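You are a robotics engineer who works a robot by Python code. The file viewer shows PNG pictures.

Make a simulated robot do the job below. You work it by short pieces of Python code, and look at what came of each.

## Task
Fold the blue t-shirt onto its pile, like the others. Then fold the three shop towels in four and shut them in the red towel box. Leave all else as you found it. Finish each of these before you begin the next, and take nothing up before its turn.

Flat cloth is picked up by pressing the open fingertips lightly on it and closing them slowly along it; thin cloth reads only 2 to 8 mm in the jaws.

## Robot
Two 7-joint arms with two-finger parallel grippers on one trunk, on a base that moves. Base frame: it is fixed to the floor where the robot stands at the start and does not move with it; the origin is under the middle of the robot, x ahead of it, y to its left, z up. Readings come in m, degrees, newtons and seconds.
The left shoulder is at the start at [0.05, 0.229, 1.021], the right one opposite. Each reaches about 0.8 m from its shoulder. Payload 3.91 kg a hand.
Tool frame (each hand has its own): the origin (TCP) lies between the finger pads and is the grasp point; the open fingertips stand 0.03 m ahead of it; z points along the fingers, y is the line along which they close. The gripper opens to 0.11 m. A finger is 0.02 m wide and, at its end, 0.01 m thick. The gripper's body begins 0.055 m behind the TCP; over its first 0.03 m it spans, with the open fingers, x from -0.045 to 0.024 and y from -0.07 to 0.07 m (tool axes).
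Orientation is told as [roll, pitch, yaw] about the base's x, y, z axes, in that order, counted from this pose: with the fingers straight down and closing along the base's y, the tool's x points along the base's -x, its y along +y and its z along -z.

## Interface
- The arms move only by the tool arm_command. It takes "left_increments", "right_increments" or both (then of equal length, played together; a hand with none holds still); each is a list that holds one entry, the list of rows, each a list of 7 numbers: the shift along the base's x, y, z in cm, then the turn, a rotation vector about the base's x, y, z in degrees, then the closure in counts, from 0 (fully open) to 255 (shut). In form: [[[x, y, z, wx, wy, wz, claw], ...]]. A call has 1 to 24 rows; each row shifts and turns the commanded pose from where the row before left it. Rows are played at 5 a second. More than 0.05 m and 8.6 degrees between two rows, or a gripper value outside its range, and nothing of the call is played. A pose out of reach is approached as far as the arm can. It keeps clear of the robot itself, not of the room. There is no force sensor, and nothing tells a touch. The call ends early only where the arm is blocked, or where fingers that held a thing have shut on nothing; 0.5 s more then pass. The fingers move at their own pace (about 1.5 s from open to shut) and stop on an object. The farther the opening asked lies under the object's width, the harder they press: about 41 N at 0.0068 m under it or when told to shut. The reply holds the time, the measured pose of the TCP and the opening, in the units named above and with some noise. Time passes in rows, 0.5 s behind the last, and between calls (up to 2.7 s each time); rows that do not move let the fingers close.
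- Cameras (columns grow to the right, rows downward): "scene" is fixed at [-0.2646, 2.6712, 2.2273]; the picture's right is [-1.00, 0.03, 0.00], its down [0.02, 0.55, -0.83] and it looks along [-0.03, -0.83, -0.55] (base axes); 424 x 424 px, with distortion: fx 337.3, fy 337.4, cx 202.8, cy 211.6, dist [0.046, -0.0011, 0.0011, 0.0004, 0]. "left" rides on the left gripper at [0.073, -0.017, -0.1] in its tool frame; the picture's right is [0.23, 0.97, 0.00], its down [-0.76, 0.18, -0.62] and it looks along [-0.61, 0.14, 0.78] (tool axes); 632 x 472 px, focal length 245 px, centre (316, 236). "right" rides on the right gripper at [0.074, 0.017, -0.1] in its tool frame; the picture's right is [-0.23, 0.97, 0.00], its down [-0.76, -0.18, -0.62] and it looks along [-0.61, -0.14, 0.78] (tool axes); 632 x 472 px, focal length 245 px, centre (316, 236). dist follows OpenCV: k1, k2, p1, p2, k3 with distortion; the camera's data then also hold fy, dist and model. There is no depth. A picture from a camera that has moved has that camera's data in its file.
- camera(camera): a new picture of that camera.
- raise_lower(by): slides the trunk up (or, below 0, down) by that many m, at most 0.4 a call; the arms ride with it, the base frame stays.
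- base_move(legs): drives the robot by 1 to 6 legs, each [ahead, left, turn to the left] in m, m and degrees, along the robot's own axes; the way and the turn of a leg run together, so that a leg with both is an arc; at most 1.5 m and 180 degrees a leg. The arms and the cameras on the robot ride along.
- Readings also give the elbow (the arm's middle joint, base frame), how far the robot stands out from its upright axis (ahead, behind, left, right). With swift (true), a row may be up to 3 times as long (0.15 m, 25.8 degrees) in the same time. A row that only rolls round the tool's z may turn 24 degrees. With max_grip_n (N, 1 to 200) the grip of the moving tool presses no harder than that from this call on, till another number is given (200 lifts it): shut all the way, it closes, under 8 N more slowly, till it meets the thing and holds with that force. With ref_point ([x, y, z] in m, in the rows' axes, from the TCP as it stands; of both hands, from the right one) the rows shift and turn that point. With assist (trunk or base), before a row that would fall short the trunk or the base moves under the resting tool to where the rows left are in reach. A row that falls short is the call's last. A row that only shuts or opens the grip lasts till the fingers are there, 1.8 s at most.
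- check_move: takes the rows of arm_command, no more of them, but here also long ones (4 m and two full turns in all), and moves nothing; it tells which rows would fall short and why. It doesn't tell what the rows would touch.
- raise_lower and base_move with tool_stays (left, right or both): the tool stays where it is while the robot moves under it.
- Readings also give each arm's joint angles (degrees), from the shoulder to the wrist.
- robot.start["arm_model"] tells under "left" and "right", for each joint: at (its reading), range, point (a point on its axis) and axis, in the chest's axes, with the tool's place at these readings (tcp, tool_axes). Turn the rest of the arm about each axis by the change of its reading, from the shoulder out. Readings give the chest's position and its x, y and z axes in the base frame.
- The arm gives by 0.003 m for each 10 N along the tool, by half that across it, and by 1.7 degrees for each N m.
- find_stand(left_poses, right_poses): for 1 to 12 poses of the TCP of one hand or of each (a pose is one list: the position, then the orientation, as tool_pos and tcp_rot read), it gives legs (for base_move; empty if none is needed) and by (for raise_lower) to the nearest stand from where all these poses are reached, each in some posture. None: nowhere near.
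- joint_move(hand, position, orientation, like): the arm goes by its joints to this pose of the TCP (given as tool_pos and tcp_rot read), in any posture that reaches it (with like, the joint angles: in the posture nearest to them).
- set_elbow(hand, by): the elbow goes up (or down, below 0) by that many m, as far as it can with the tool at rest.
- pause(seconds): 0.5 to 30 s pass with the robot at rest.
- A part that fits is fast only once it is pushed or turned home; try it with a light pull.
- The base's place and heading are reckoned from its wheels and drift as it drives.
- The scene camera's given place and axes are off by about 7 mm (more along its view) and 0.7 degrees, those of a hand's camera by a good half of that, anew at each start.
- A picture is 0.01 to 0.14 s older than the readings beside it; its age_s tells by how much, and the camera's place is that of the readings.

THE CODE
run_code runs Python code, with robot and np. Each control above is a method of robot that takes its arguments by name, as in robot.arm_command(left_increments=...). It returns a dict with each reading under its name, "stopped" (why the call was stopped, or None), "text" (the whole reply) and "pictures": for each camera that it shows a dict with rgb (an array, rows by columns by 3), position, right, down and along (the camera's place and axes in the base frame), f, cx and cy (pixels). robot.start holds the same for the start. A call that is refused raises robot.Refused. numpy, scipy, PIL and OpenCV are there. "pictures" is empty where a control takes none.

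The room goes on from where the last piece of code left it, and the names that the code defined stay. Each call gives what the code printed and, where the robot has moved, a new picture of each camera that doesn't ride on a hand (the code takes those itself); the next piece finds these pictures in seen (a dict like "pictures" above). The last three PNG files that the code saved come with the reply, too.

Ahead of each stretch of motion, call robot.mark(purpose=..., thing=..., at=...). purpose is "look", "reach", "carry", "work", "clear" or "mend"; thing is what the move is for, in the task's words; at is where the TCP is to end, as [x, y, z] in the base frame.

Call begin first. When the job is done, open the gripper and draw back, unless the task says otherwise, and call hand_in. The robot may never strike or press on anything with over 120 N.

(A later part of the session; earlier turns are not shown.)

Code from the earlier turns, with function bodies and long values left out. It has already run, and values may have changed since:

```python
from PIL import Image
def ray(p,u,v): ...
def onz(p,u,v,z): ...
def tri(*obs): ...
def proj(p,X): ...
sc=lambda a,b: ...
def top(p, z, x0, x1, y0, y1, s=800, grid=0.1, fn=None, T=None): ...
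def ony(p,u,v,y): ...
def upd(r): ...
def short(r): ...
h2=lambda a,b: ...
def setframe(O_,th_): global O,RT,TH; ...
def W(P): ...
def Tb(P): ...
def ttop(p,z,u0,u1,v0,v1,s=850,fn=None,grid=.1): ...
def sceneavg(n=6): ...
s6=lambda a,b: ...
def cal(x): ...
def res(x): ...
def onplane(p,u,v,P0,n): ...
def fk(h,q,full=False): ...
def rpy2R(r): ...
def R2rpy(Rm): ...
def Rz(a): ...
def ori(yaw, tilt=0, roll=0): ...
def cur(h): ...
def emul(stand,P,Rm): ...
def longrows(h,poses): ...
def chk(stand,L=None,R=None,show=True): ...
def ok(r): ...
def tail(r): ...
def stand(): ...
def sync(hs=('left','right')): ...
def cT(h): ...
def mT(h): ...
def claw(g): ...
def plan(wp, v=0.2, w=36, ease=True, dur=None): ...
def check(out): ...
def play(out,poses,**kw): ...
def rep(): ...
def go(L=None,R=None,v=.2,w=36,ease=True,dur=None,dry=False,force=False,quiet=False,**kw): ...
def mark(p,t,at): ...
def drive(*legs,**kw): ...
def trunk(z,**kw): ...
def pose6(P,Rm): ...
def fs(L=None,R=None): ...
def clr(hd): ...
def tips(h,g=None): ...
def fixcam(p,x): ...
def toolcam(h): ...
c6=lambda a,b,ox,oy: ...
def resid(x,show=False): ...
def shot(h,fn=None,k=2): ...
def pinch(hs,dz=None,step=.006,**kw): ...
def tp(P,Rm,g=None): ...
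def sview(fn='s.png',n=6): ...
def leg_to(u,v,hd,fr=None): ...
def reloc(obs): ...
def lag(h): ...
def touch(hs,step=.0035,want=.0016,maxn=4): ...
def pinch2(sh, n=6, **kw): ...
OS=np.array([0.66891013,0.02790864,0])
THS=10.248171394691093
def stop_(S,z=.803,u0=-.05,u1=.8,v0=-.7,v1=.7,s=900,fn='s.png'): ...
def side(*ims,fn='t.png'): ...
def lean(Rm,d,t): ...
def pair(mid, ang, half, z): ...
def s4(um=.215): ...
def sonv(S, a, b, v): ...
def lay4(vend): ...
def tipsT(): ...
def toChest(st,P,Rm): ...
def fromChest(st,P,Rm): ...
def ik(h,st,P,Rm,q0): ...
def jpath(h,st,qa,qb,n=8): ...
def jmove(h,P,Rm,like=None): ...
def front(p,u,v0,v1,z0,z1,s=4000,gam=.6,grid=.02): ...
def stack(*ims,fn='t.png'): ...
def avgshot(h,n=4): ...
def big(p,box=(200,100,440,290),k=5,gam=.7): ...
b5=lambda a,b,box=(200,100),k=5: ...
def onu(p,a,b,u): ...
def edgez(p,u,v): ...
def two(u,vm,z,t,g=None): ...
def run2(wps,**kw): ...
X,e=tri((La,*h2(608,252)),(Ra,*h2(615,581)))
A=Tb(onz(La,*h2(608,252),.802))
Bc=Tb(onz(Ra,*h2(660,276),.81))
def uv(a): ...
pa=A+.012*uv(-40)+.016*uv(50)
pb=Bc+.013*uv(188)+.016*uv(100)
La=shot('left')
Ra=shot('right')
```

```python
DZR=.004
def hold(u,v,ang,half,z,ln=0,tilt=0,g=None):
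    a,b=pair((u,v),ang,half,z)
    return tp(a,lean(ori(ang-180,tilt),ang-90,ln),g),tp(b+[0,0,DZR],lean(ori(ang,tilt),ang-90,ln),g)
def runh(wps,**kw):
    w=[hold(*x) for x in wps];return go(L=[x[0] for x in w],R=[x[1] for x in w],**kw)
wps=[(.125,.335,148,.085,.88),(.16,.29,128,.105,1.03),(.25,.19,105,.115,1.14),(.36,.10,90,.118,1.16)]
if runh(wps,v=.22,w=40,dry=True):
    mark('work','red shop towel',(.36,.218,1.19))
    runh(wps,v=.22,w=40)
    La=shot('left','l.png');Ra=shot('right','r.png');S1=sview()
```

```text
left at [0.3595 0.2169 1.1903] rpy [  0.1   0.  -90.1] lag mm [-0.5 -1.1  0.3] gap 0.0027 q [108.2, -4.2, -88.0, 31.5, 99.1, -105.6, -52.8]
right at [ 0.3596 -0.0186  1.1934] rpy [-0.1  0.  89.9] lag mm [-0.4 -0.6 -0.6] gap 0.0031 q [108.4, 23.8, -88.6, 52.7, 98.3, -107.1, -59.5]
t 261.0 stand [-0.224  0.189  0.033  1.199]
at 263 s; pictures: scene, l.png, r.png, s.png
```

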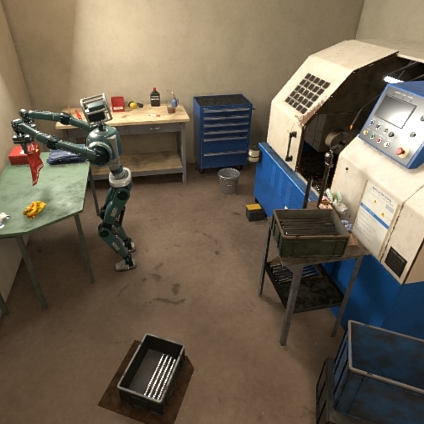

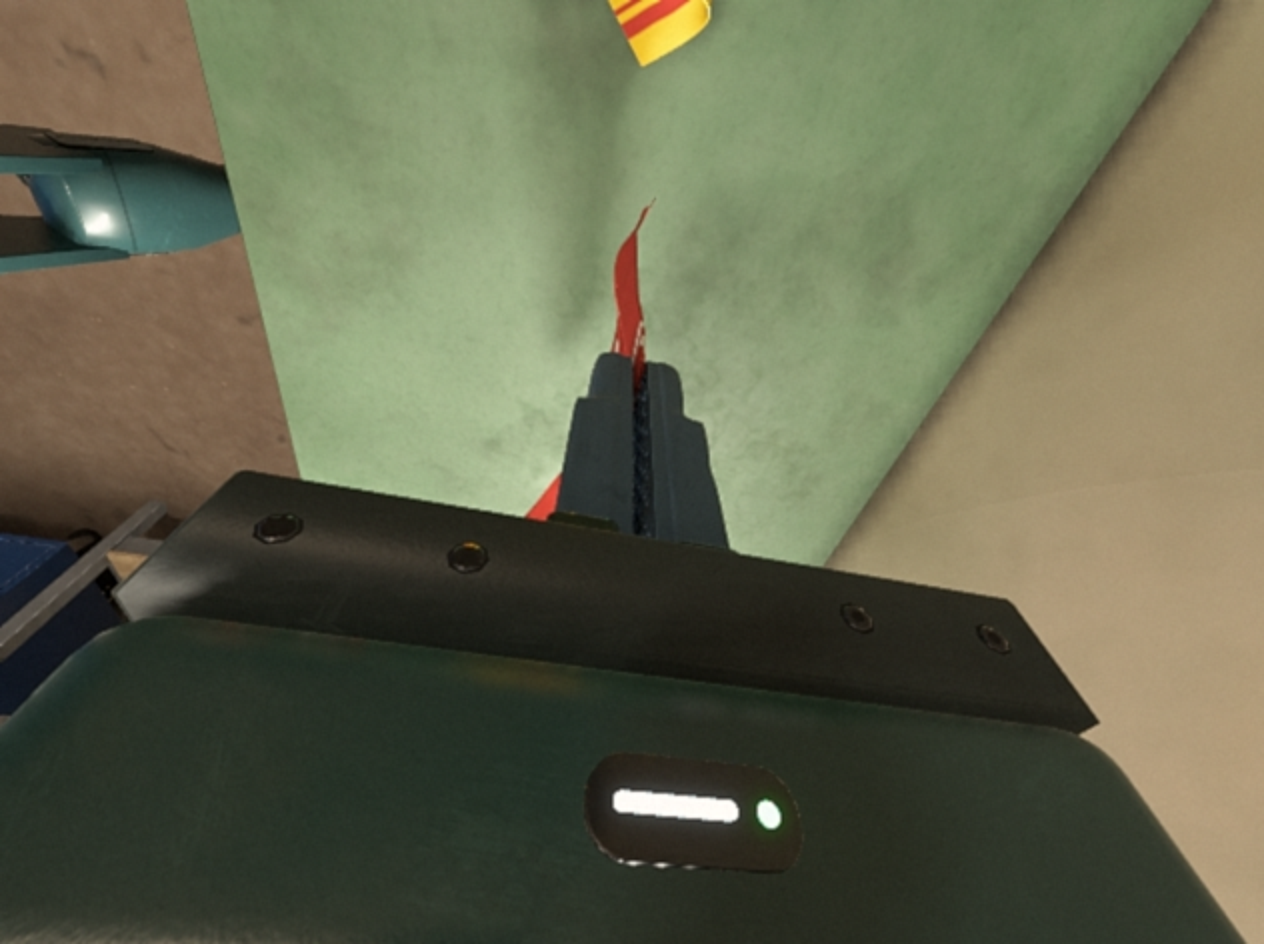

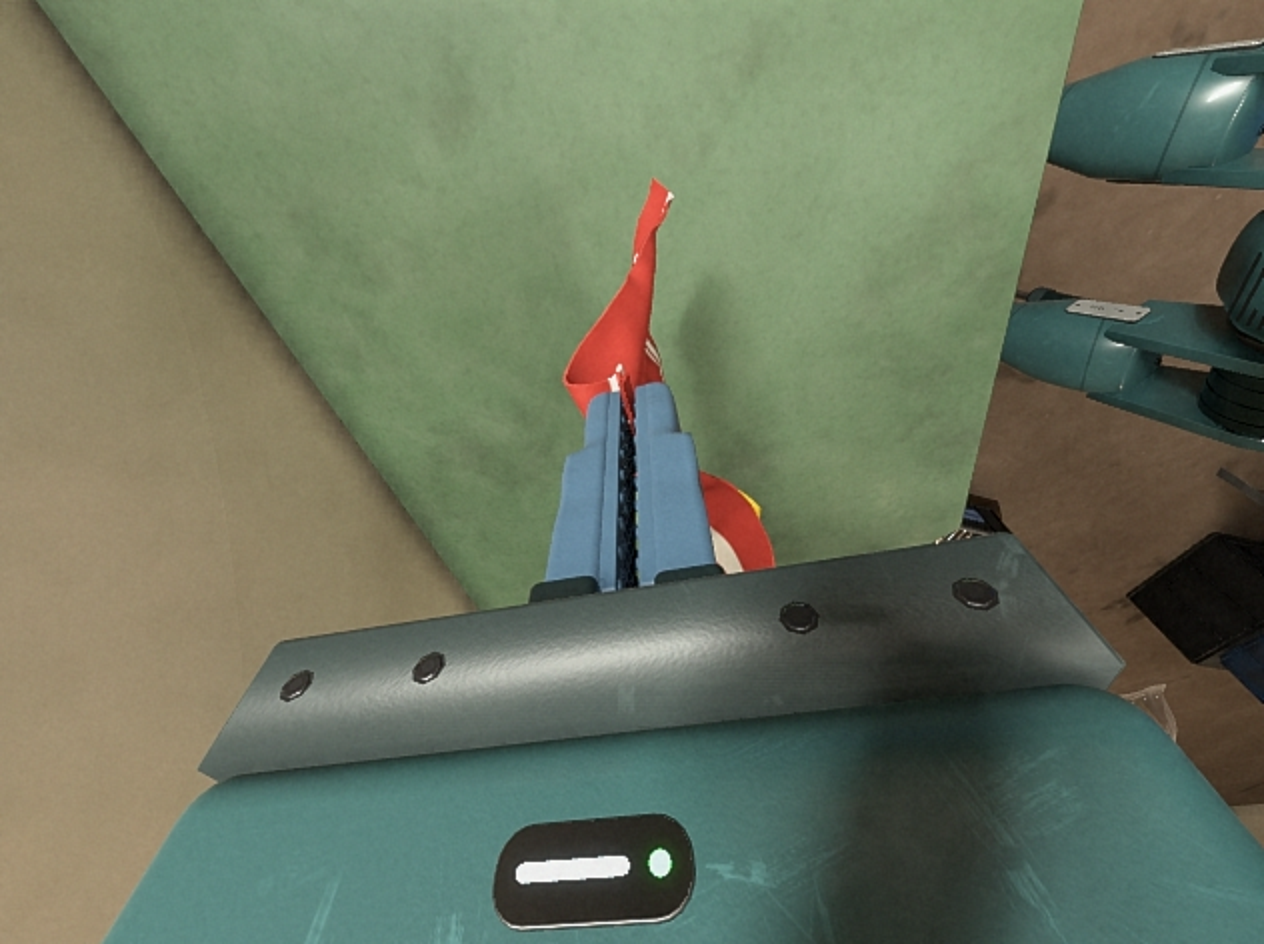

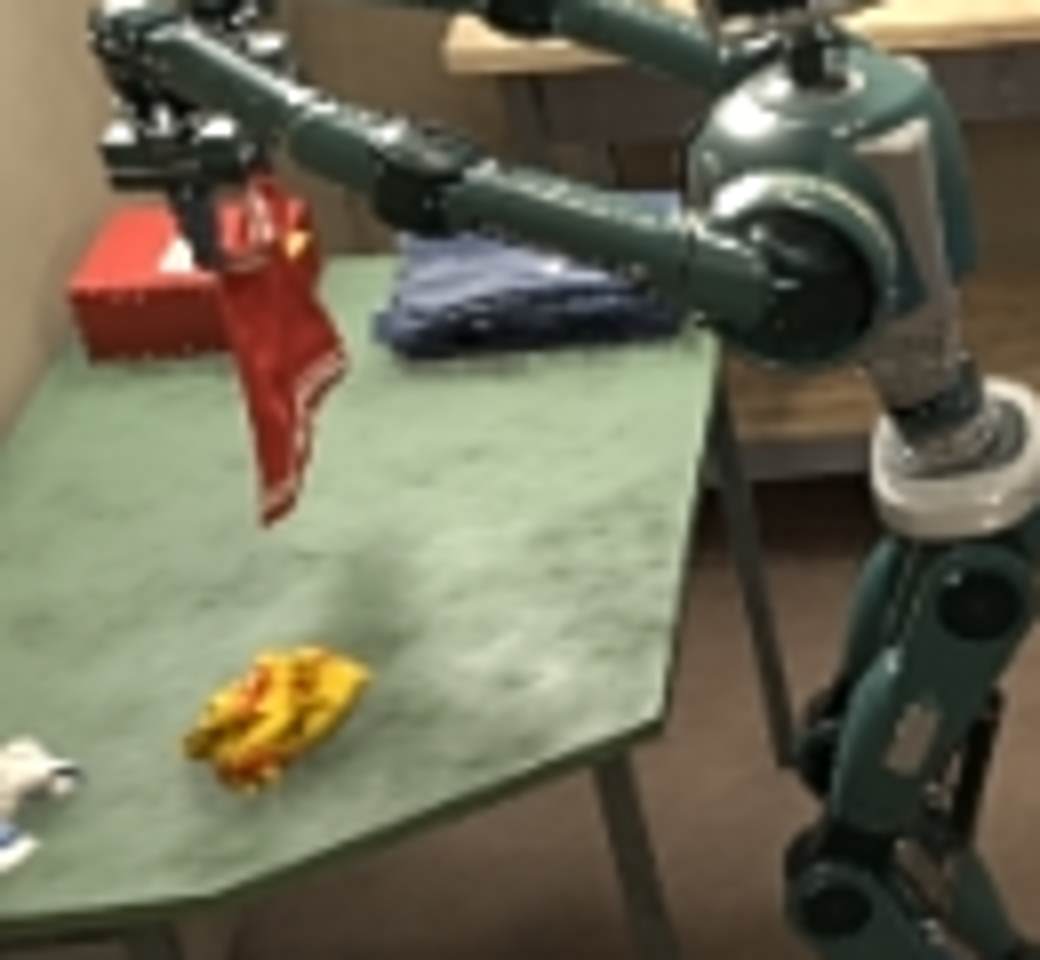

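```python
def rayT(p,a,b):
    o,d=ray(p,a,b)
    if 'dist' in p and p['rgb'].shape[0]==424:
        return Rz(-THS)@(o-OS),Rz(-THS)@d
    return Tb(o),RT.T@d
def triT(*obs):
    A=np.zeros((3,3));b=np.zeros(3);rs=[]
    for p,x,y in obs:
        o,d=rayT(p,x,y);d=d/np.linalg.norm(d);M=np.eye(3)-np.outer(d,d);A+=M;b+=M@o;rs.append((o,M))
    X=np.linalg.solve(A,b)
    return X,[round(float(np.linalg.norm(M@(X-o))),4) for o,M in rs]
sc=lambda a,b:(a/8-.5,b/8+120-.5)
print(S1.keys())
print(triT((La,*h2(655,198)),(S1,*sc(266,525))))
print(triT((Ra,*h2(654,178)),(S1,*sc(346,358))))
print(triT((La,*h2(642,66)),(S1,*sc(371,672))))
for p,a,b in [(La,655,198),(Ra,654,178)]:
    for z in (.83,.85,.87,.89): print(Tb(onz(p,*h2(a,b),z)))
for a,b in [(703,473),(740,490),(765,525),(774,565)]:
    print([Tb(onz(Ra,*h2(a,b),z)).round(3) for z in (1.16,1.14,1.12)])
for a,b in [(560,475),(528,517)]:
    print([Tb(onz(La,*h2(a,b),z)).round(3) for z in (1.16,1.14,1.12)])
```

```text
dict_keys(['position', 'right', 'down', 'along', 'f', 'cx', 'cy', 'fy', 'dist', 'model', 'age_s', 'rgb'])
(array([0.3702, 0.2294, 0.9006]), [0.0039, 0.0039])
(array([ 0.3342, -0.0489,  0.9436]), [0.0038, 0.0038])
(array([0.3224, 0.295 , 0.7599]), [0.0283, 0.0283])
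[0.3795 0.2207 0.83  ]
[0.3779 0.2235 0.85  ]
[0.3764 0.2263 0.87  ]
[0.3748 0.2291 0.89  ]
[ 0.3362 -0.0319  0.83  ]
[ 0.3365 -0.0347  0.85  ]
[ 0.3368 -0.0375  0.87  ]
[ 0.3371 -0.0403  0.89  ]
[array([0.342, 0.012, 1.16 ]), array([0.342, 0.028, 1.14 ]), array([0.341, 0.045, 1.12 ])]
[array([0.33 , 0.022, 1.16 ]), array([0.328, 0.04 , 1.14 ]), array([0.326, 0.059, 1.12 ])]
[array([0.322, 0.042, 1.16 ]), array([0.319, 0.063, 1.14 ]), array([0.316, 0.084, 1.12 ])]
[array([0.32 , 0.066, 1.16 ]), array([0.317, 0.091, 1.14 ]), array([0.313, 0.115, 1.12 ])]
[array([0.343, 0.178, 1.16 ]), array([0.343, 0.162, 1.14 ]), array([0.343, 0.146, 1.12 ])]
[array([0.334, 0.156, 1.16 ]), array([0.333, 0.136, 1.14 ]), array([0.332, 0.117, 1.12 ])]
at 263 s; pictures: none, as the robot has not moved
```

```python
wps=[(.40,.10,90,.134,1.10,12),(.375,.10,90,.135,1.05,12),(.25,.10,90,.135,.935,12),(.135,.10,90,.135,.835,10),(.095,.10,90,.135,.807,8)]
if runh(wps,v=.17,w=40,dry=True):
    mark('work','red shop towel',(.09,.235,.837))
    runh(wps,v=.17,w=40)
    La=shot('left','l.png');Ra=shot('right','r.png');S1=sview()
```

```text
left at [0.0882 0.2332 0.837 ] rpy [  7.8  -0.4 -90.1] lag mm [-2.6 -1.8  0.3] gap 0.0027 q [78.4, 20.7, -114.9, 118.5, 57.4, -72.5, 16.8]
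right at [ 0.0891 -0.0344  0.8407] rpy [-7.8 -0.5 90.2] lag mm [-1.7  0.6 -0. ] gap 0.0031 q [73.7, 60.9, -111.8, 130.5, 50.7, -67.1, -10.0]
t 266.9 stand [-0.224  0.189  0.033  1.199]
at 267 s; pictures: scene, l.png, r.png, s.png
```

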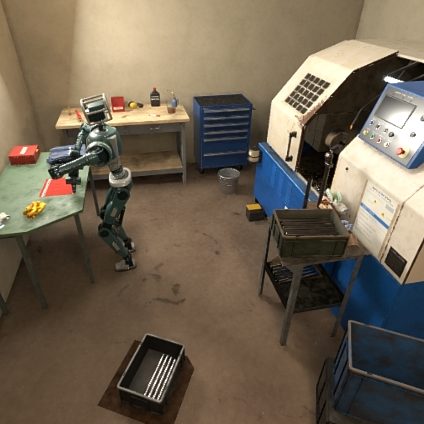

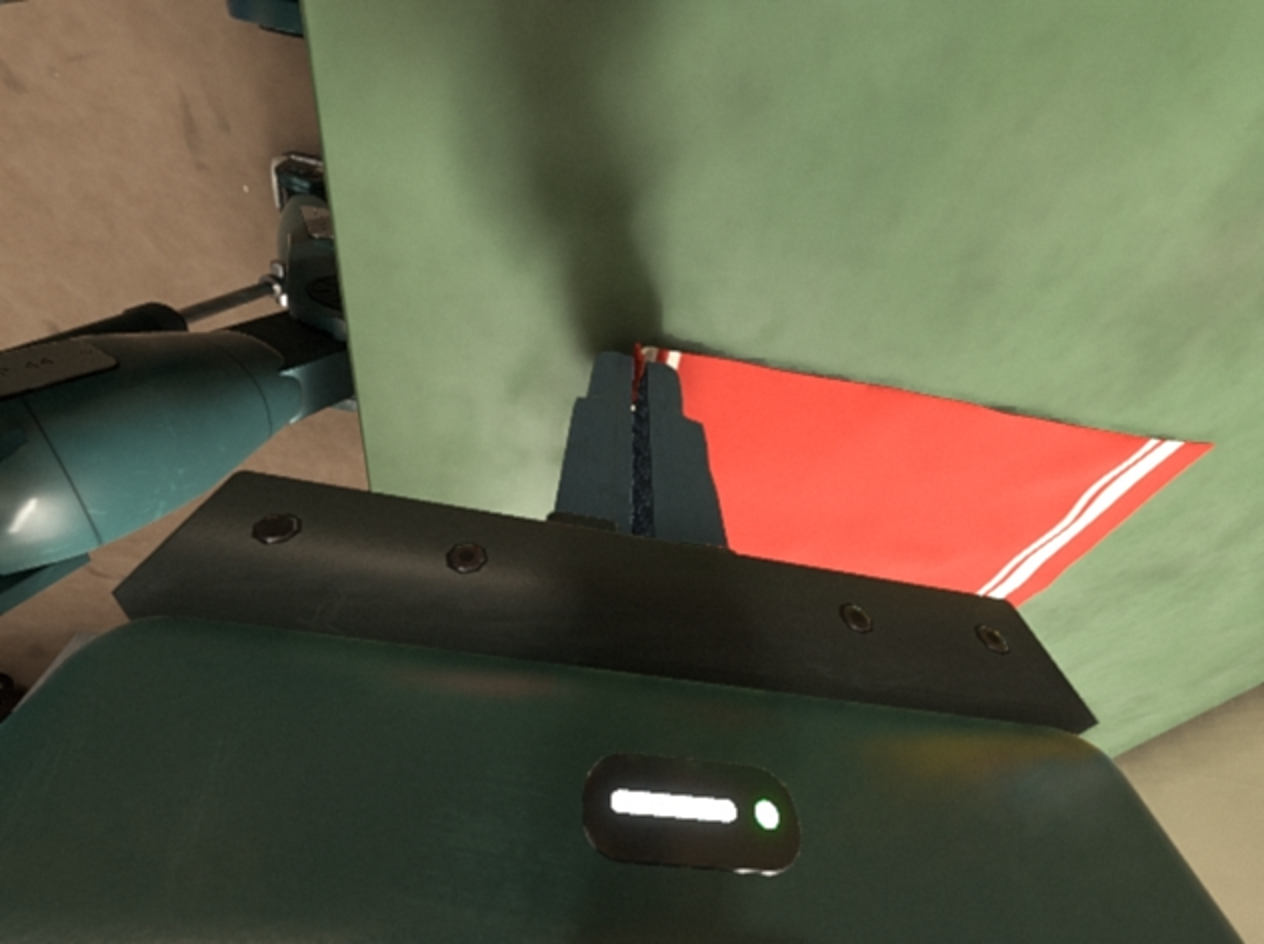

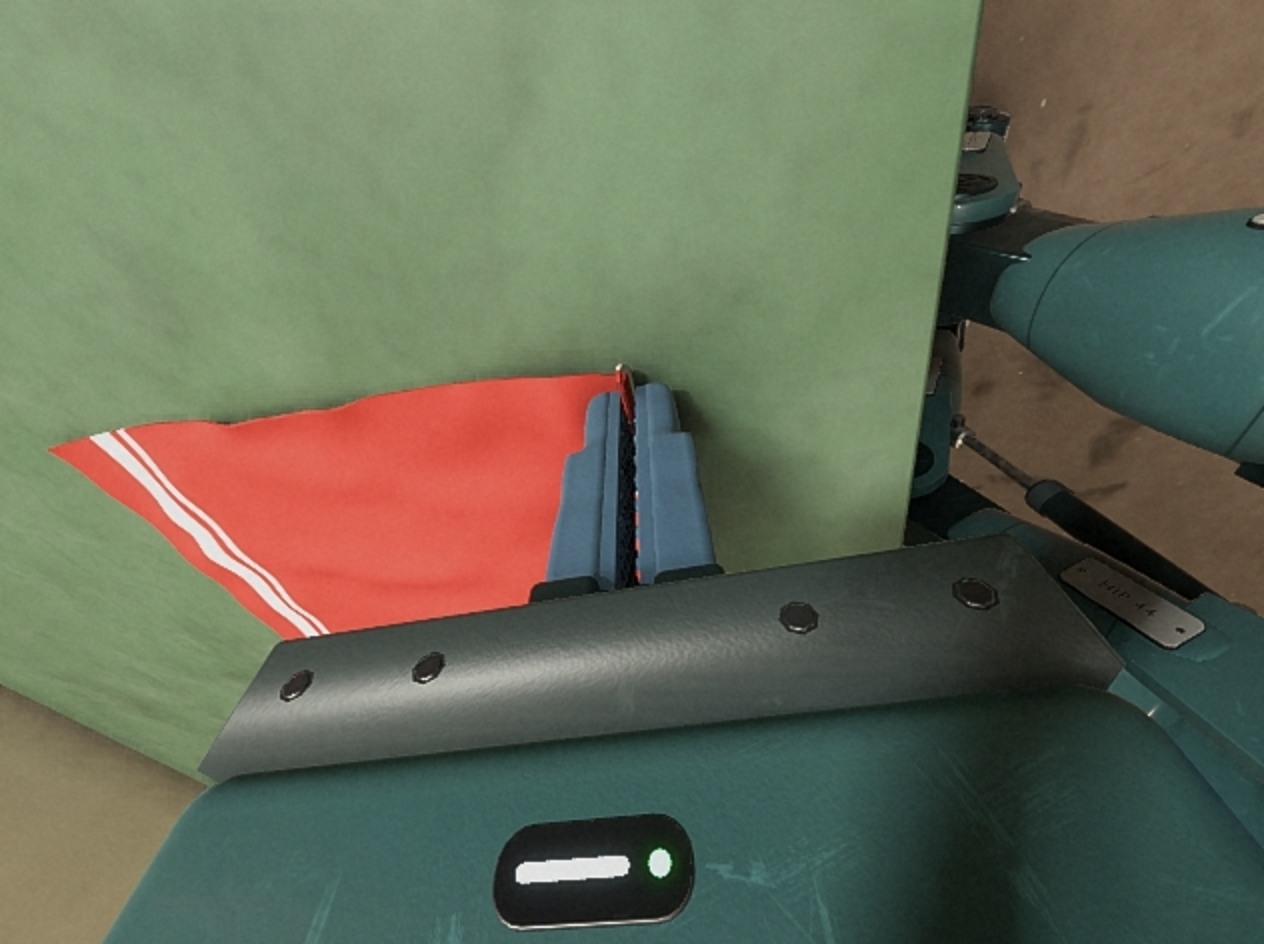

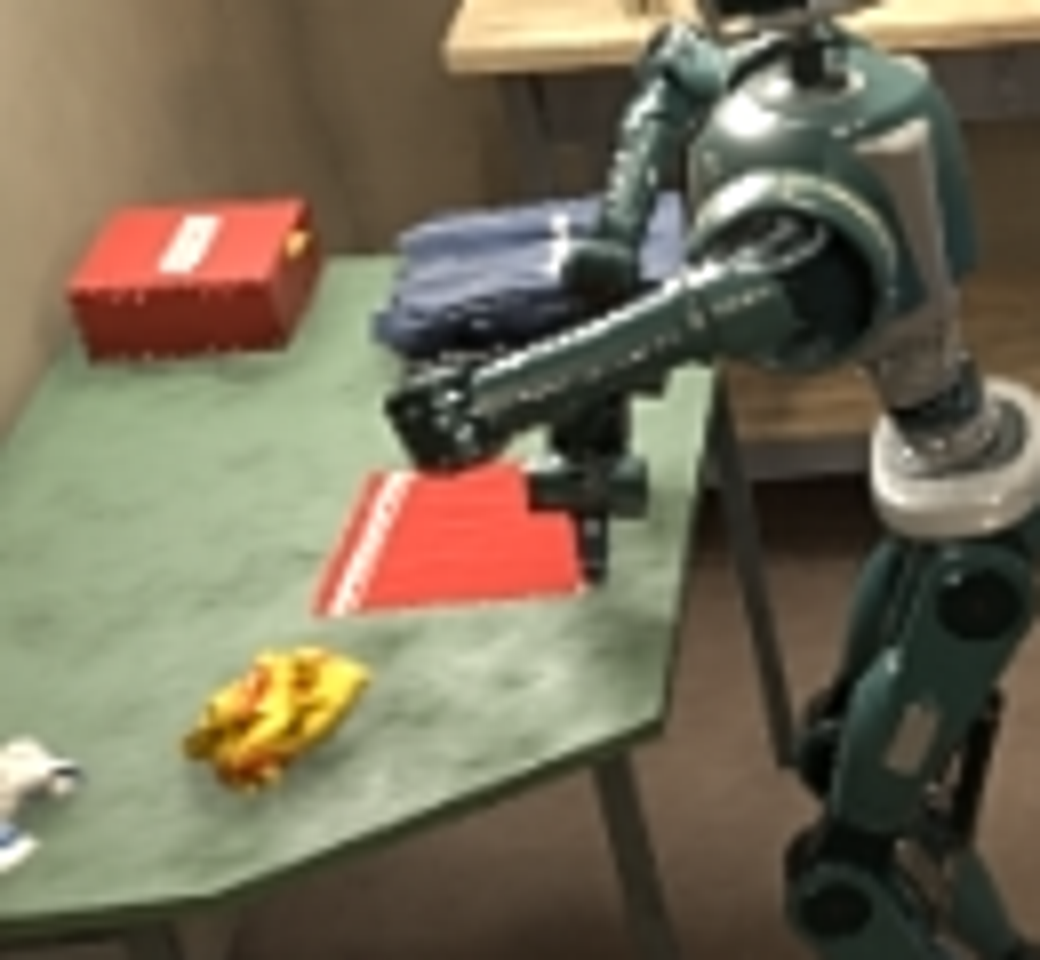

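```python
print(Tb(onz(La,*h2(1215,444),.80)),Tb(onz(Ra,*h2(48,450),.802)))
mark('reach','red shop towel',(.212,.235,.93))
runh([(.082,.10,90,.135,.808,5,0,.04),(.082,.10,90,.135,.85,0,0,.042),(.212,.10,90,.135,.90,0,0,.042)],v=.15,dur=[.7,0,0])
La=avgshot('left');Ra=avgshot('right')
side(ttop(La,.80,.0,.42,-.1,.3,s=1600,grid=.05),ttop(Ra,.802,.0,.42,-.1,.3,s=1600,grid=.05))
side(Image.fromarray(La['rgb']),Image.fromarray(Ra['rgb']),fn='a.png')
```

```text
[0.3532 0.2407 0.8   ] [ 0.3499 -0.0472  0.802 ]
left at [0.2119 0.2339 0.9307] rpy [  0.    0.1 -90. ] lag mm [-0.1 -1.1  0.7] gap 0.0411 q [88.9, 21.3, -102.7, 96.8, 87.4, -77.2, -14.1]
right at [ 0.2111 -0.0355  0.9343] rpy [ 0.1  0.2 89.9] lag mm [-0.9 -0.5  0.3] gap 0.0405 q [88.2, 51.4, -101.5, 107.6, 85.0, -78.3, -32.9]
t 269.7 stand [-0.224  0.189  0.033  1.198]
at 270 s; pictures: scene, t.png, a.png
```

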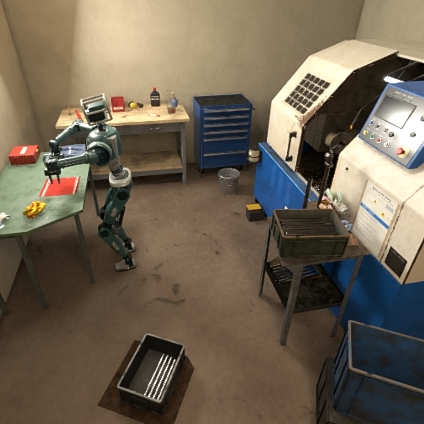

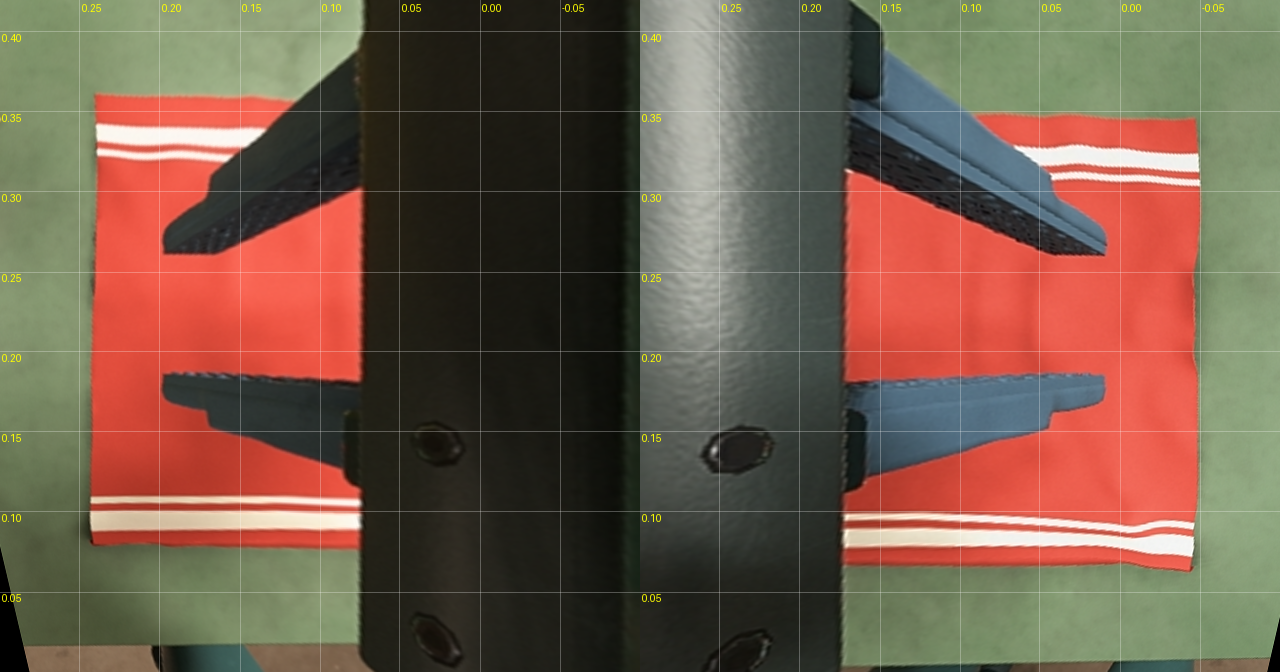

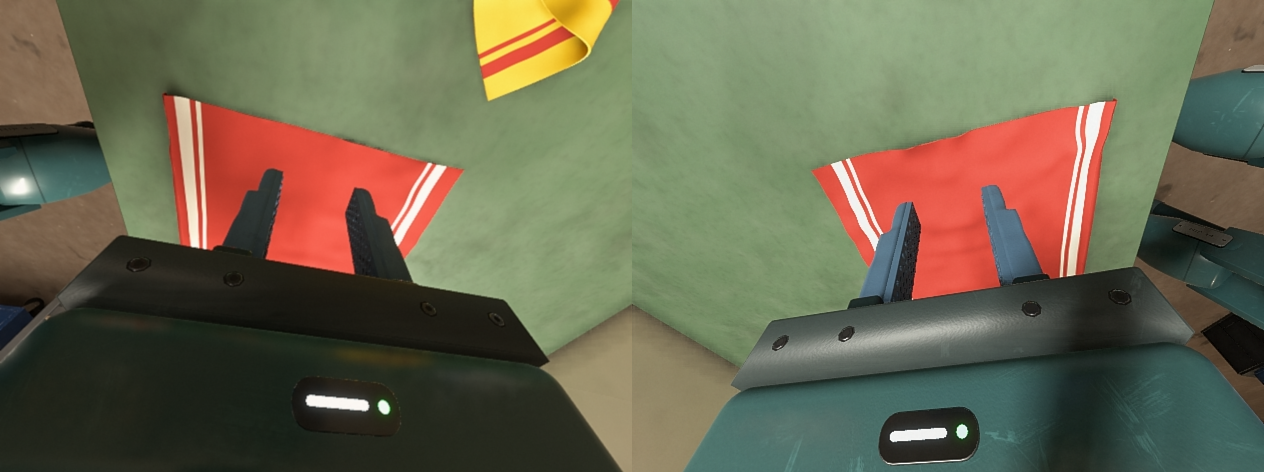

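```python
mark('reach','red shop towel',(.213,.229,.83))
go(L=[((.213,.229,.86),ori(-91),None),((.213,.229,.8305),None,None)],R=[((.201,-.034,.862),ori(89),None),((.201,-.034,.8335),None,None)],v=[.13,.06])
touch(['left','right'])
La=avgshot('left');Ra=avgshot('right')
zl=mT('left')[0][2]-.03;zr=mT('right')[0][2]-.03
side(ttop(La,zl,.03,.39,.14,.28,s=2500,grid=.02),ttop(Ra,zr,.03,.39,-.08,.06,s=2500,grid=.02))
print(mT('left')[0],mT('right')[0])
```

```text
left at [0.213 0.228 0.831] rpy [  0.1   0.3 -90.8] lag mm [-0.  -1.   0.5] gap 0.0411 q [78.7, 16.9, -108.3, 87.9, 79.0, -68.6, -16.0]
right at [ 0.2003 -0.0347  0.8341] rpy [ 0.1  0.2 89.2] lag mm [-0.7 -0.7  0.6] gap 0.0405 q [76.6, 48.2, -105.5, 102.2, 74.9, -67.6, -30.8]
t 271.6 stand [-0.224  0.189  0.033  1.2  ]
{'left': (np.float64(0.8281), np.float64(2.6)), 'right': (np.float64(0.8338), np.float64(3.8))}
[0.2123 0.2283 0.8281] [ 0.2007 -0.0346  0.8338]
at 273 s; pictures: scene, t.png
```

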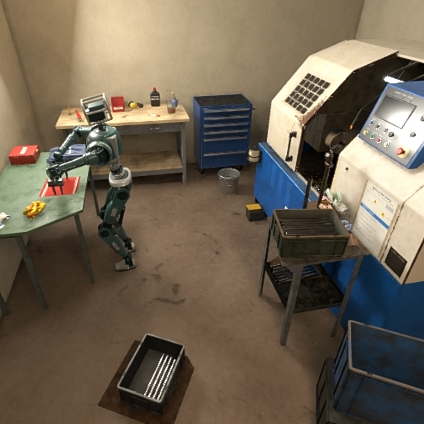

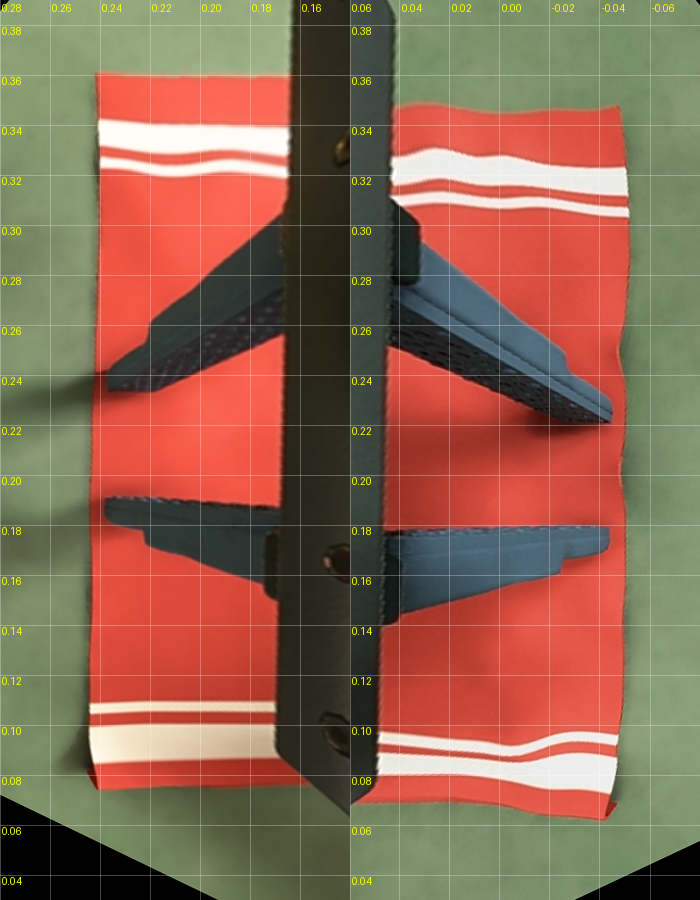

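```python
mark('work','red shop towel',(.213,.229,.83))
pinch2({'left':[.001,0,0],'right':[0,0,0]},n=5)
La=shot('left');Ra=shot('right');side(big(La,k=3),big(Ra,k=3))
def chkh(st,wps):
    w=[hold(*x) for x in wps];r=chk(st,L=[x[0][:2] for x in w],R=[x[1][:2] for x in w],show=False)
    return ok(r) or (r['text'][:300] if r else 'REF')
st=stand()
for ang in (45,135):
  for tilt in (10,15,20):
    print(ang,tilt,chkh(st,[(.22,.1,90,.13,.95),(.22,.1,ang,.09,.9,0,tilt),(.22,.1,ang,.06,.85,0,tilt),(.22,.1,ang,.06,.80,0,tilt),(.22,.1,ang,.06,.97,0,tilt),(.25,.1,90,.06,.97,0,tilt)]))
```

```text
left at [0.2132 0.2278 0.8282] rpy [  0.3  -0.2 -90.9] lag mm [-0.8 -1.2  2.7] gap 0.0027 q [78.2, 17.0, -108.2, 87.6, 78.6, -68.0, -16.2]
right at [ 0.2017 -0.0342  0.8339] rpy [-0.2  0.  88.9] lag mm [ 0.7 -0.2  3.9] gap 0.0031 q [76.4, 48.1, -105.3, 102.0, 74.7, -67.4, -30.7]
t 280.0 stand [-0.225  0.189  0.033  1.2  ]
45 10 True
45 15 True
45 20 True
135 10 True
135 15 True
135 20 True
at 280 s; pictures: scene, t.png
```

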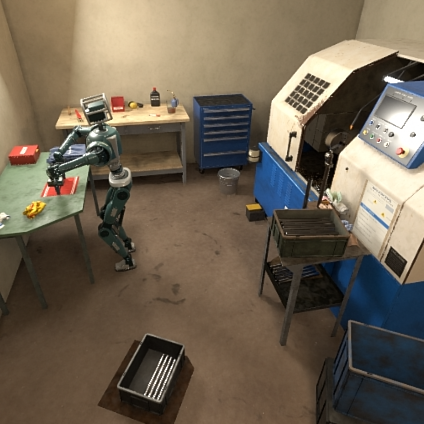

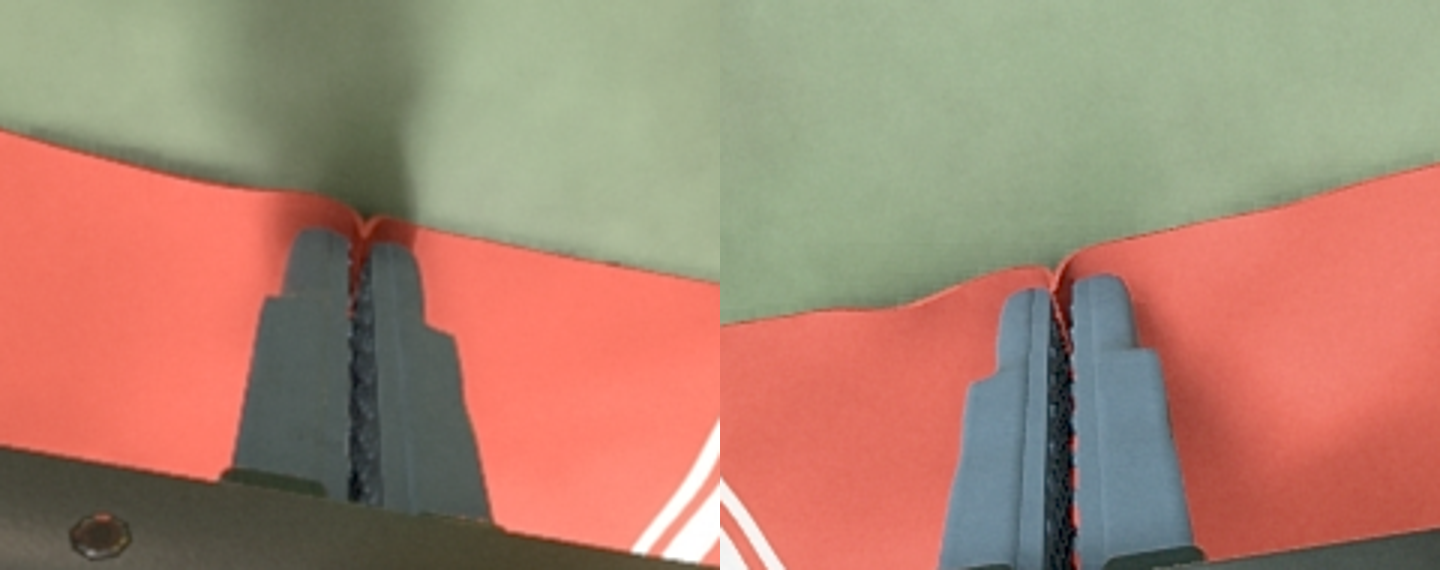

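```python
HB=np.linalg.norm((cT('left')[0]-cT('right')[0])[:2])/2;print(HB)
def along(c,ang,s):
    p=np.array([c[0],c[1],0])+s*uv(ang+90);return float(p[0]),float(p[1])
c0=(.27,.15)
up=[(.208,.098,88,HB,.87),(.215,.105,92,HB+.001,.95),(*along(c0,135,-.025),135,HB+.001,.965,8)]
dn=[(*along(c0,135,0),135,HB+.001,.928,10),(*along(c0,135,.065),135,HB+.001,.868,13),(*along(c0,135,.125),135,HB+.001,.82,15),(*along(c0,135,.152),135,HB+.001,.805,15)]
if runh(up+dn,v=.15,w=40,dry=True):
    mark('work','red shop towel',(*dn[-1][:2],.835))
    runh(up,v=.17,w=40)
    La=shot('left');Ra=shot('right');side(big(La,(160,20,480,290),k=2),big(Ra,(160,20,480,290),k=2));S1=sview()
```

```text
0.13166054838105454
left at [0.191  0.2574 0.995 ] rpy [  7.9   0.2 -45.2] lag mm [ 0.  -1.1  0.3] gap 0.0027 q [97.9, 24.5, -101.9, 108.1, 88.0, -84.6, 38.0]
right at [0.3776 0.0706 0.9987] rpy [ -7.8   0.  134.7] lag mm [-0.9 -0.3 -0. ] gap 0.0027 q [90.5, 21.0, -93.7, 62.9, 92.4, -79.3, -92.9]
t 282.9 stand [-0.224  0.189  0.033  1.2  ]
at 284 s; pictures: scene, t.png, s.png
```

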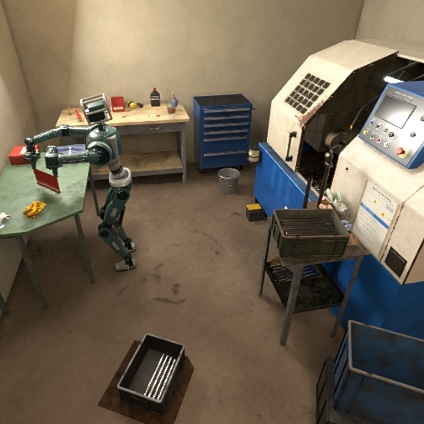

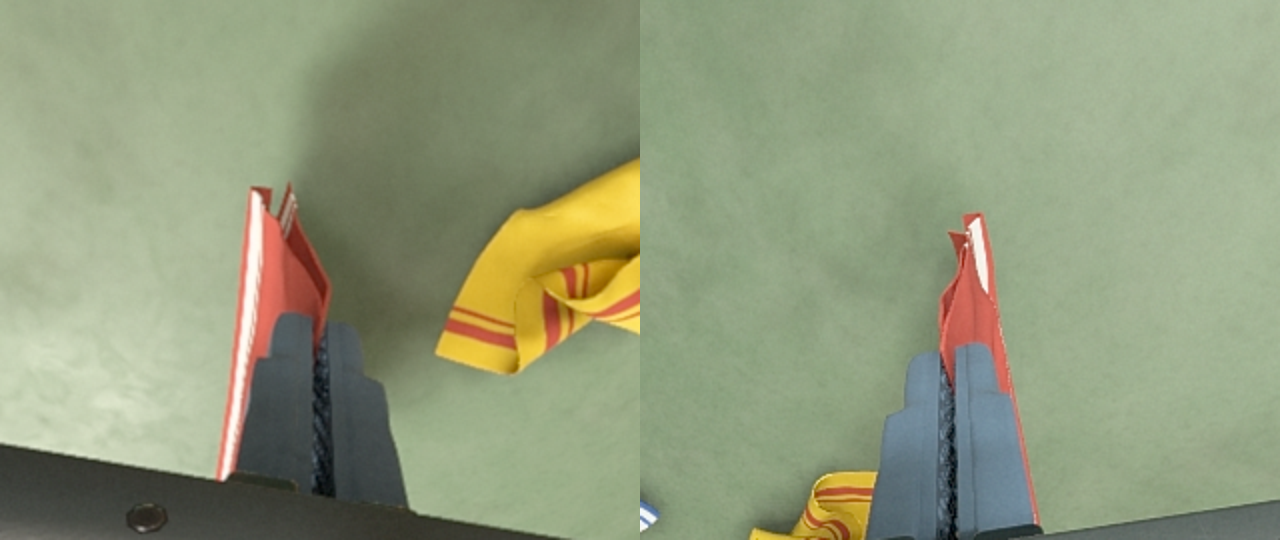

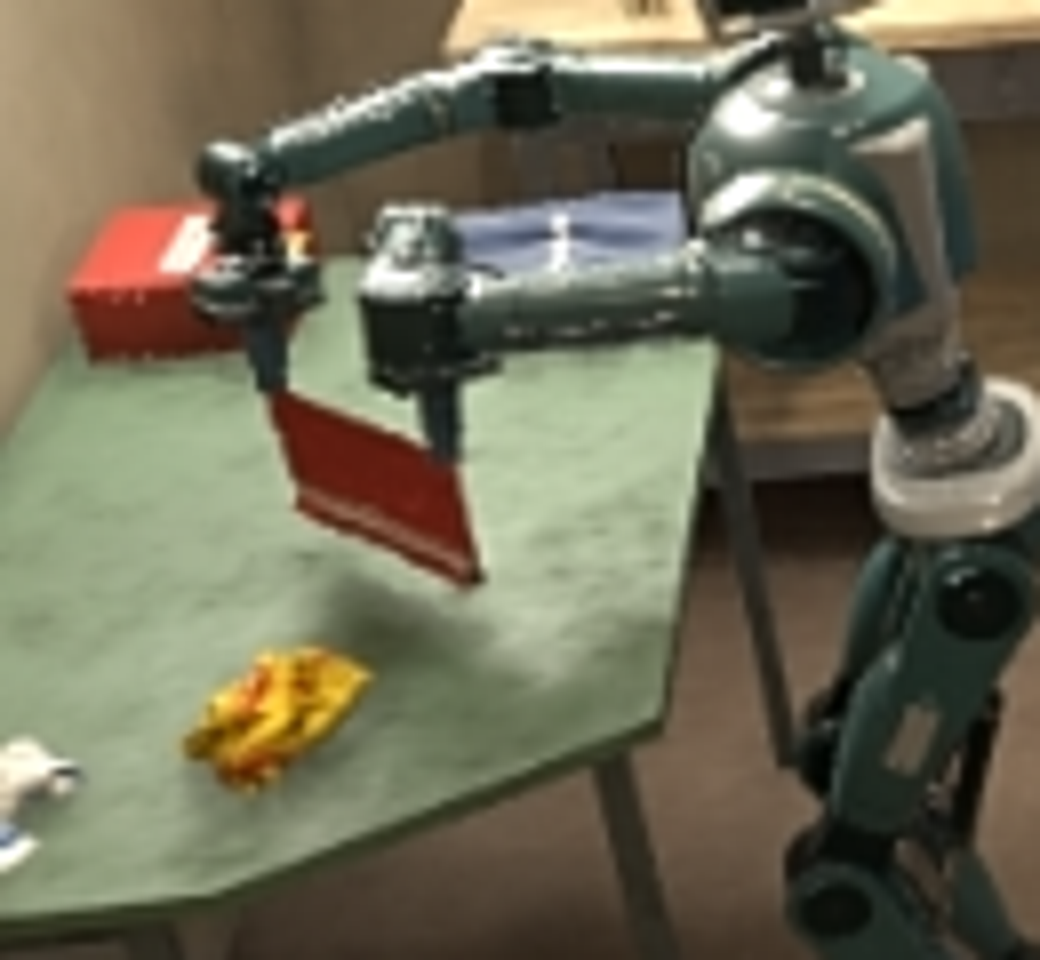

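```python
runh(dn,v=.13,w=40)
La=shot('left');Ra=shot('right');side(Image.fromarray(La['rgb']),Image.fromarray(Ra['rgb']),fn='a.png')
cm=along(c0,135,.152+.02-.0725);print(cm)
rel=[(*along(c0,135,.168),135,HB+.001,.807,12,0,.036),(*along(c0,135,.185),135,HB+.001,.84,5,0,.04),(*along(c0,135,.13),90,.105,.885,0,5,.04),(*cm,45,.064,.885,0,10,.04)]
print(runh(rel,v=.15,w=42,dur=[.7,0,0,0],dry=True))
```

```text
left at [0.0625 0.1295 0.8343] rpy [ 14.8   0.  -45. ] lag mm [-0.7 -1.4  0.3] gap 0.0027 q [78.5, -7.8, -115.3, 100.4, 68.1, -83.3, 70.0]
right at [ 0.25   -0.0573  0.8379] rpy [-14.8  -0.2 135. ] lag mm [-0.8 -0.5 -0.1] gap 0.0027 q [73.9, 54.4, -101.1, 97.8, 76.2, -52.8, -87.8]
t 286.7 stand [-0.224  0.189  0.033  1.198]
(0.19964287527193852, 0.07964287527193853)
True
at 287 s; pictures: scene, a.png
```

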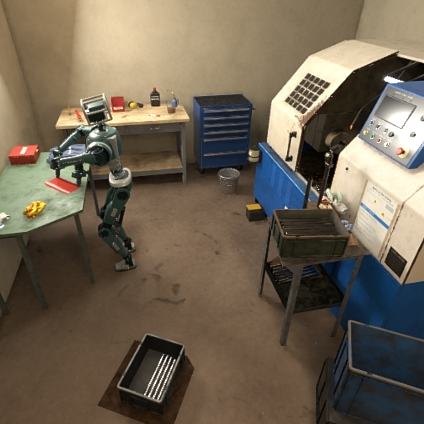

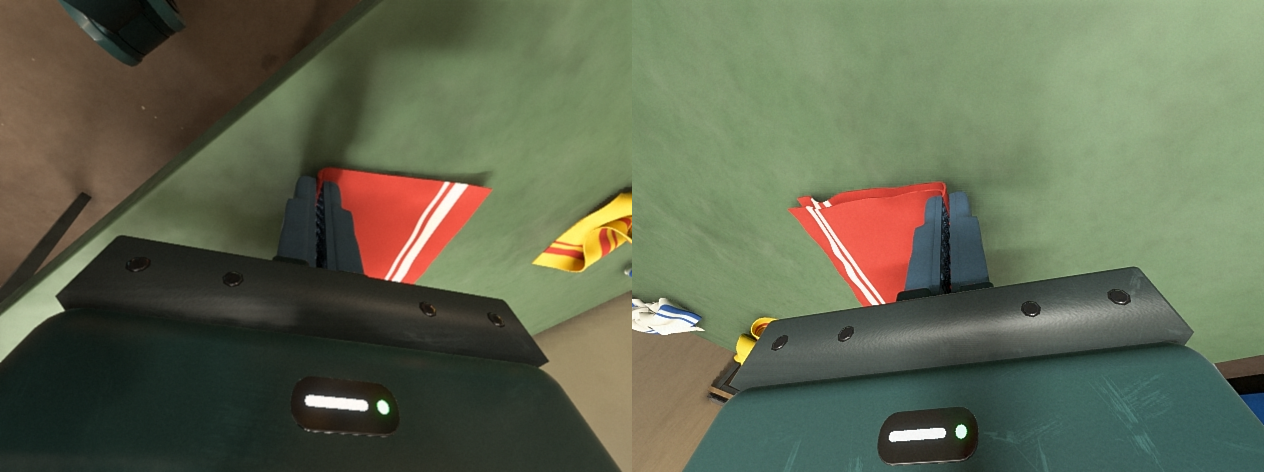

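```python
mark('reach','red shop towel',(cm[0]+.045,cm[1]+.045,.915))
runh(rel,v=.15,w=42,dur=[.7,0,0,0])
La=avgshot('left');Ra=avgshot('right')
def frameT(c,ang):
    # local frame: x along direction ang-90, y along ang
    Rm=Rz(ang-90);c=np.array([c[0],c[1],0]);return lambda P:W(np.asarray(P)@Rm.T+c)
def ltop(p,z,c,ang,hx=.18,hy=.12,s=2400,grid=.02): return top(p,z,-hx,hx,-hy,hy,s=s,fn=None,grid=grid,T=frameT(c,ang))
side(ltop(La,.803,cm,45),ltop(Ra,.806,cm,45))
side(Image.fromarray(La['rgb']),Image.fromarray(Ra['rgb']),fn='a.png')
```

```text
left at [0.2475 0.1276 0.9155] rpy [  -0.2   -9.9 -135.1] lag mm [-1.1 -0.9  1. ] gap 0.0394 q [82.8, 2.5, -97.8, 67.9, 95.9, -76.7, -70.9]
right at [0.1498 0.0299 0.9185] rpy [  0.1 -10.2  44.9] lag mm [-0.9 -0.8 -0. ] gap 0.0384 q [78.3, 52.4, -96.2, 124.9, 70.1, -72.6, 30.2]
t 290.7 stand [-0.224  0.189  0.033  1.198]
at 291 s; pictures: scene, t.png, a.png
```

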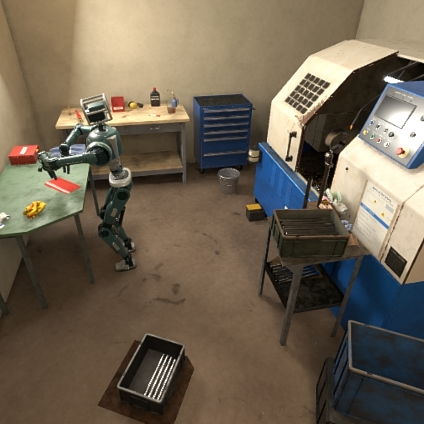

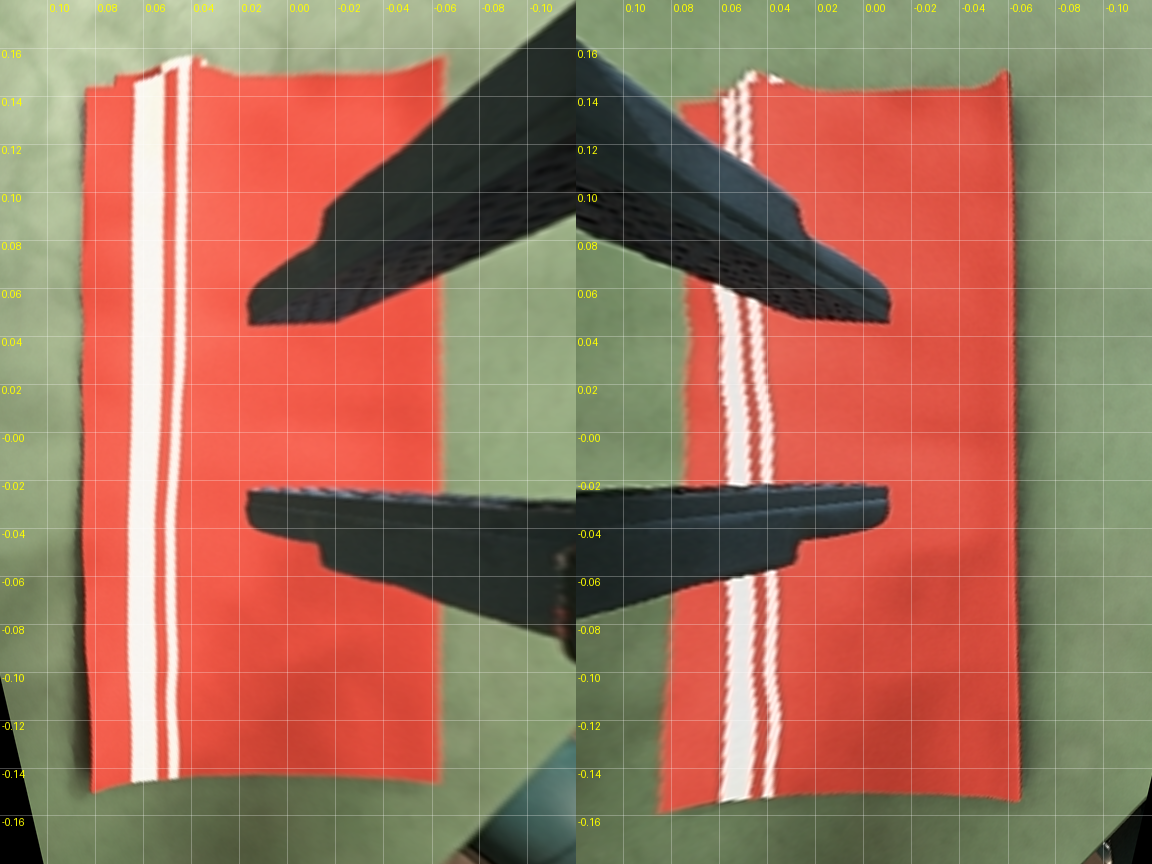

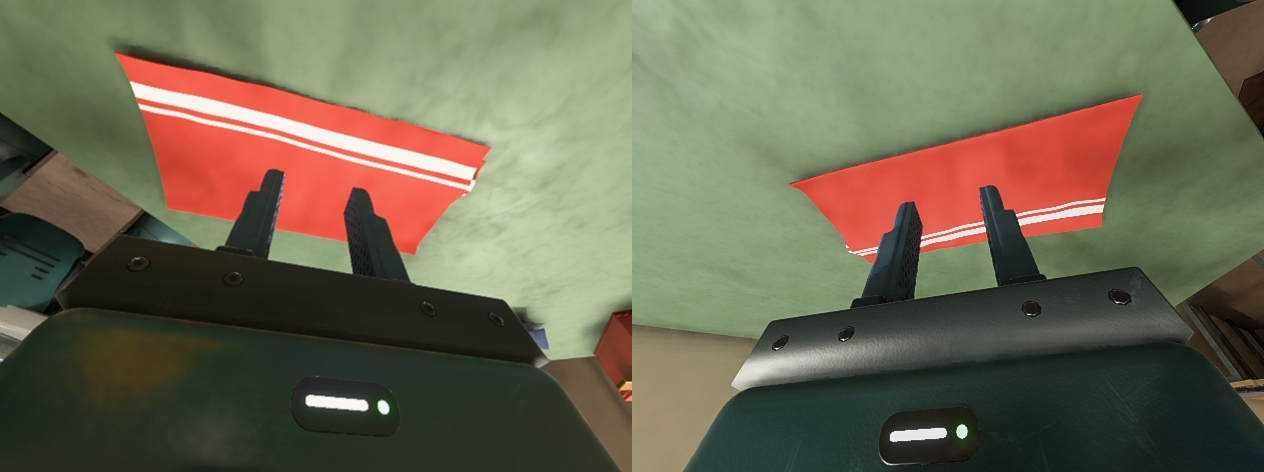

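```python
def loc(c,ang,x,y,z): return Rz(ang-90)@np.array([x,y,0])+np.array([c[0],c[1],z])
RL=ori(-135,11);RR=ori(45,11)
wl=[tp(loc(cm,45,.002,.061,z),RL,.044) for z in (.83,.802)];wr=[tp(loc(cm,45,-.004,-.050,z),RR,.044) for z in (.833,.807)]
if go(L=wl,R=wr,v=[.12,.06],dry=True):
    go(L=wl,R=wr,v=[.12,.06])
    touch(['left','right'],want=.002)
    La=shot('left');Ra=shot('right')
    mark('work','red shop towel',tuple(cT('left')[0]))
    pinch2({'left':[0,0,0],'right':[0,0,0]},n=6)
    Lb=shot('left');Rb=shot('right');stack(side(big(La,k=2),big(Ra,k=2)),side(big(Lb,k=2),big(Rb,k=2)))
```

```text
left at [0.2481 0.1242 0.8313] rpy [  -0.2  -10.8 -135.1] lag mm [-0.2 -1.2 -0.1] gap 0.0439 q [73.4, -1.2, -100.2, 57.9, 91.8, -70.5, -76.7]
right at [0.1571 0.0421 0.8358] rpy [  0.1 -10.9  44.9] lag mm [-0.3 -0.9 -0.6] gap 0.0425 q [69.5, 46.8, -101.4, 115.8, 59.1, -63.9, 31.5]
t 292.4 stand [-0.224  0.189  0.033  1.2  ]
{'left': (np.float64(0.8295), np.float64(3.1)), 'right': (np.float64(0.8353), np.float64(2.4))}
left at [0.2483 0.1239 0.8296] rpy [   0.1  -11.2 -134.9] lag mm [ 0.1 -1.5  3.2] gap 0.0082 q [73.7, -1.3, -101.1, 57.4, 93.0, -69.5, -77.1]
right at [0.1569 0.043  0.8354] rpy [ -0.1 -11.1  45.1] lag mm [-0.5 -0.1  2.5] gap 0.0037 q [69.3, 46.7, -101.3, 115.8, 58.7, -63.8, 31.5]
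t 301.3 stand [-0.225  0.189  0.033  1.2  ]
Traceback (most recent call last):
  File "code90", line 10, in <module>
    Lb=shot('left');Rb=shot('right');stack(side(big(La,k=2),big(Ra,k=2)),side(big(Lb,k=2),big(Rb,k=2)))
                                     ~~~~~^^^^^^^^^^^^^^^^^^^^^^^^^^^^^^^^^^^^^^^^^^^^^^^^^^^^^^^^^^^^^
  File "code60", line 7, in stack
    w=max(i.size[0] for i in ims);h=sum(i.size[1] for i in ims);o=Image.new('RGB',(w,h));y=0
  File "code60", line 7, in <genexpr>
    w=max(i.size[0] for i in ims);h=sum(i.size[1] for i in ims);o=Image.new('RGB',(w,h));y=0
          ^^^^^^
AttributeError: 'NoneType' object has no attribute 'size'
at 301 s; pictures: scene, t.png
```

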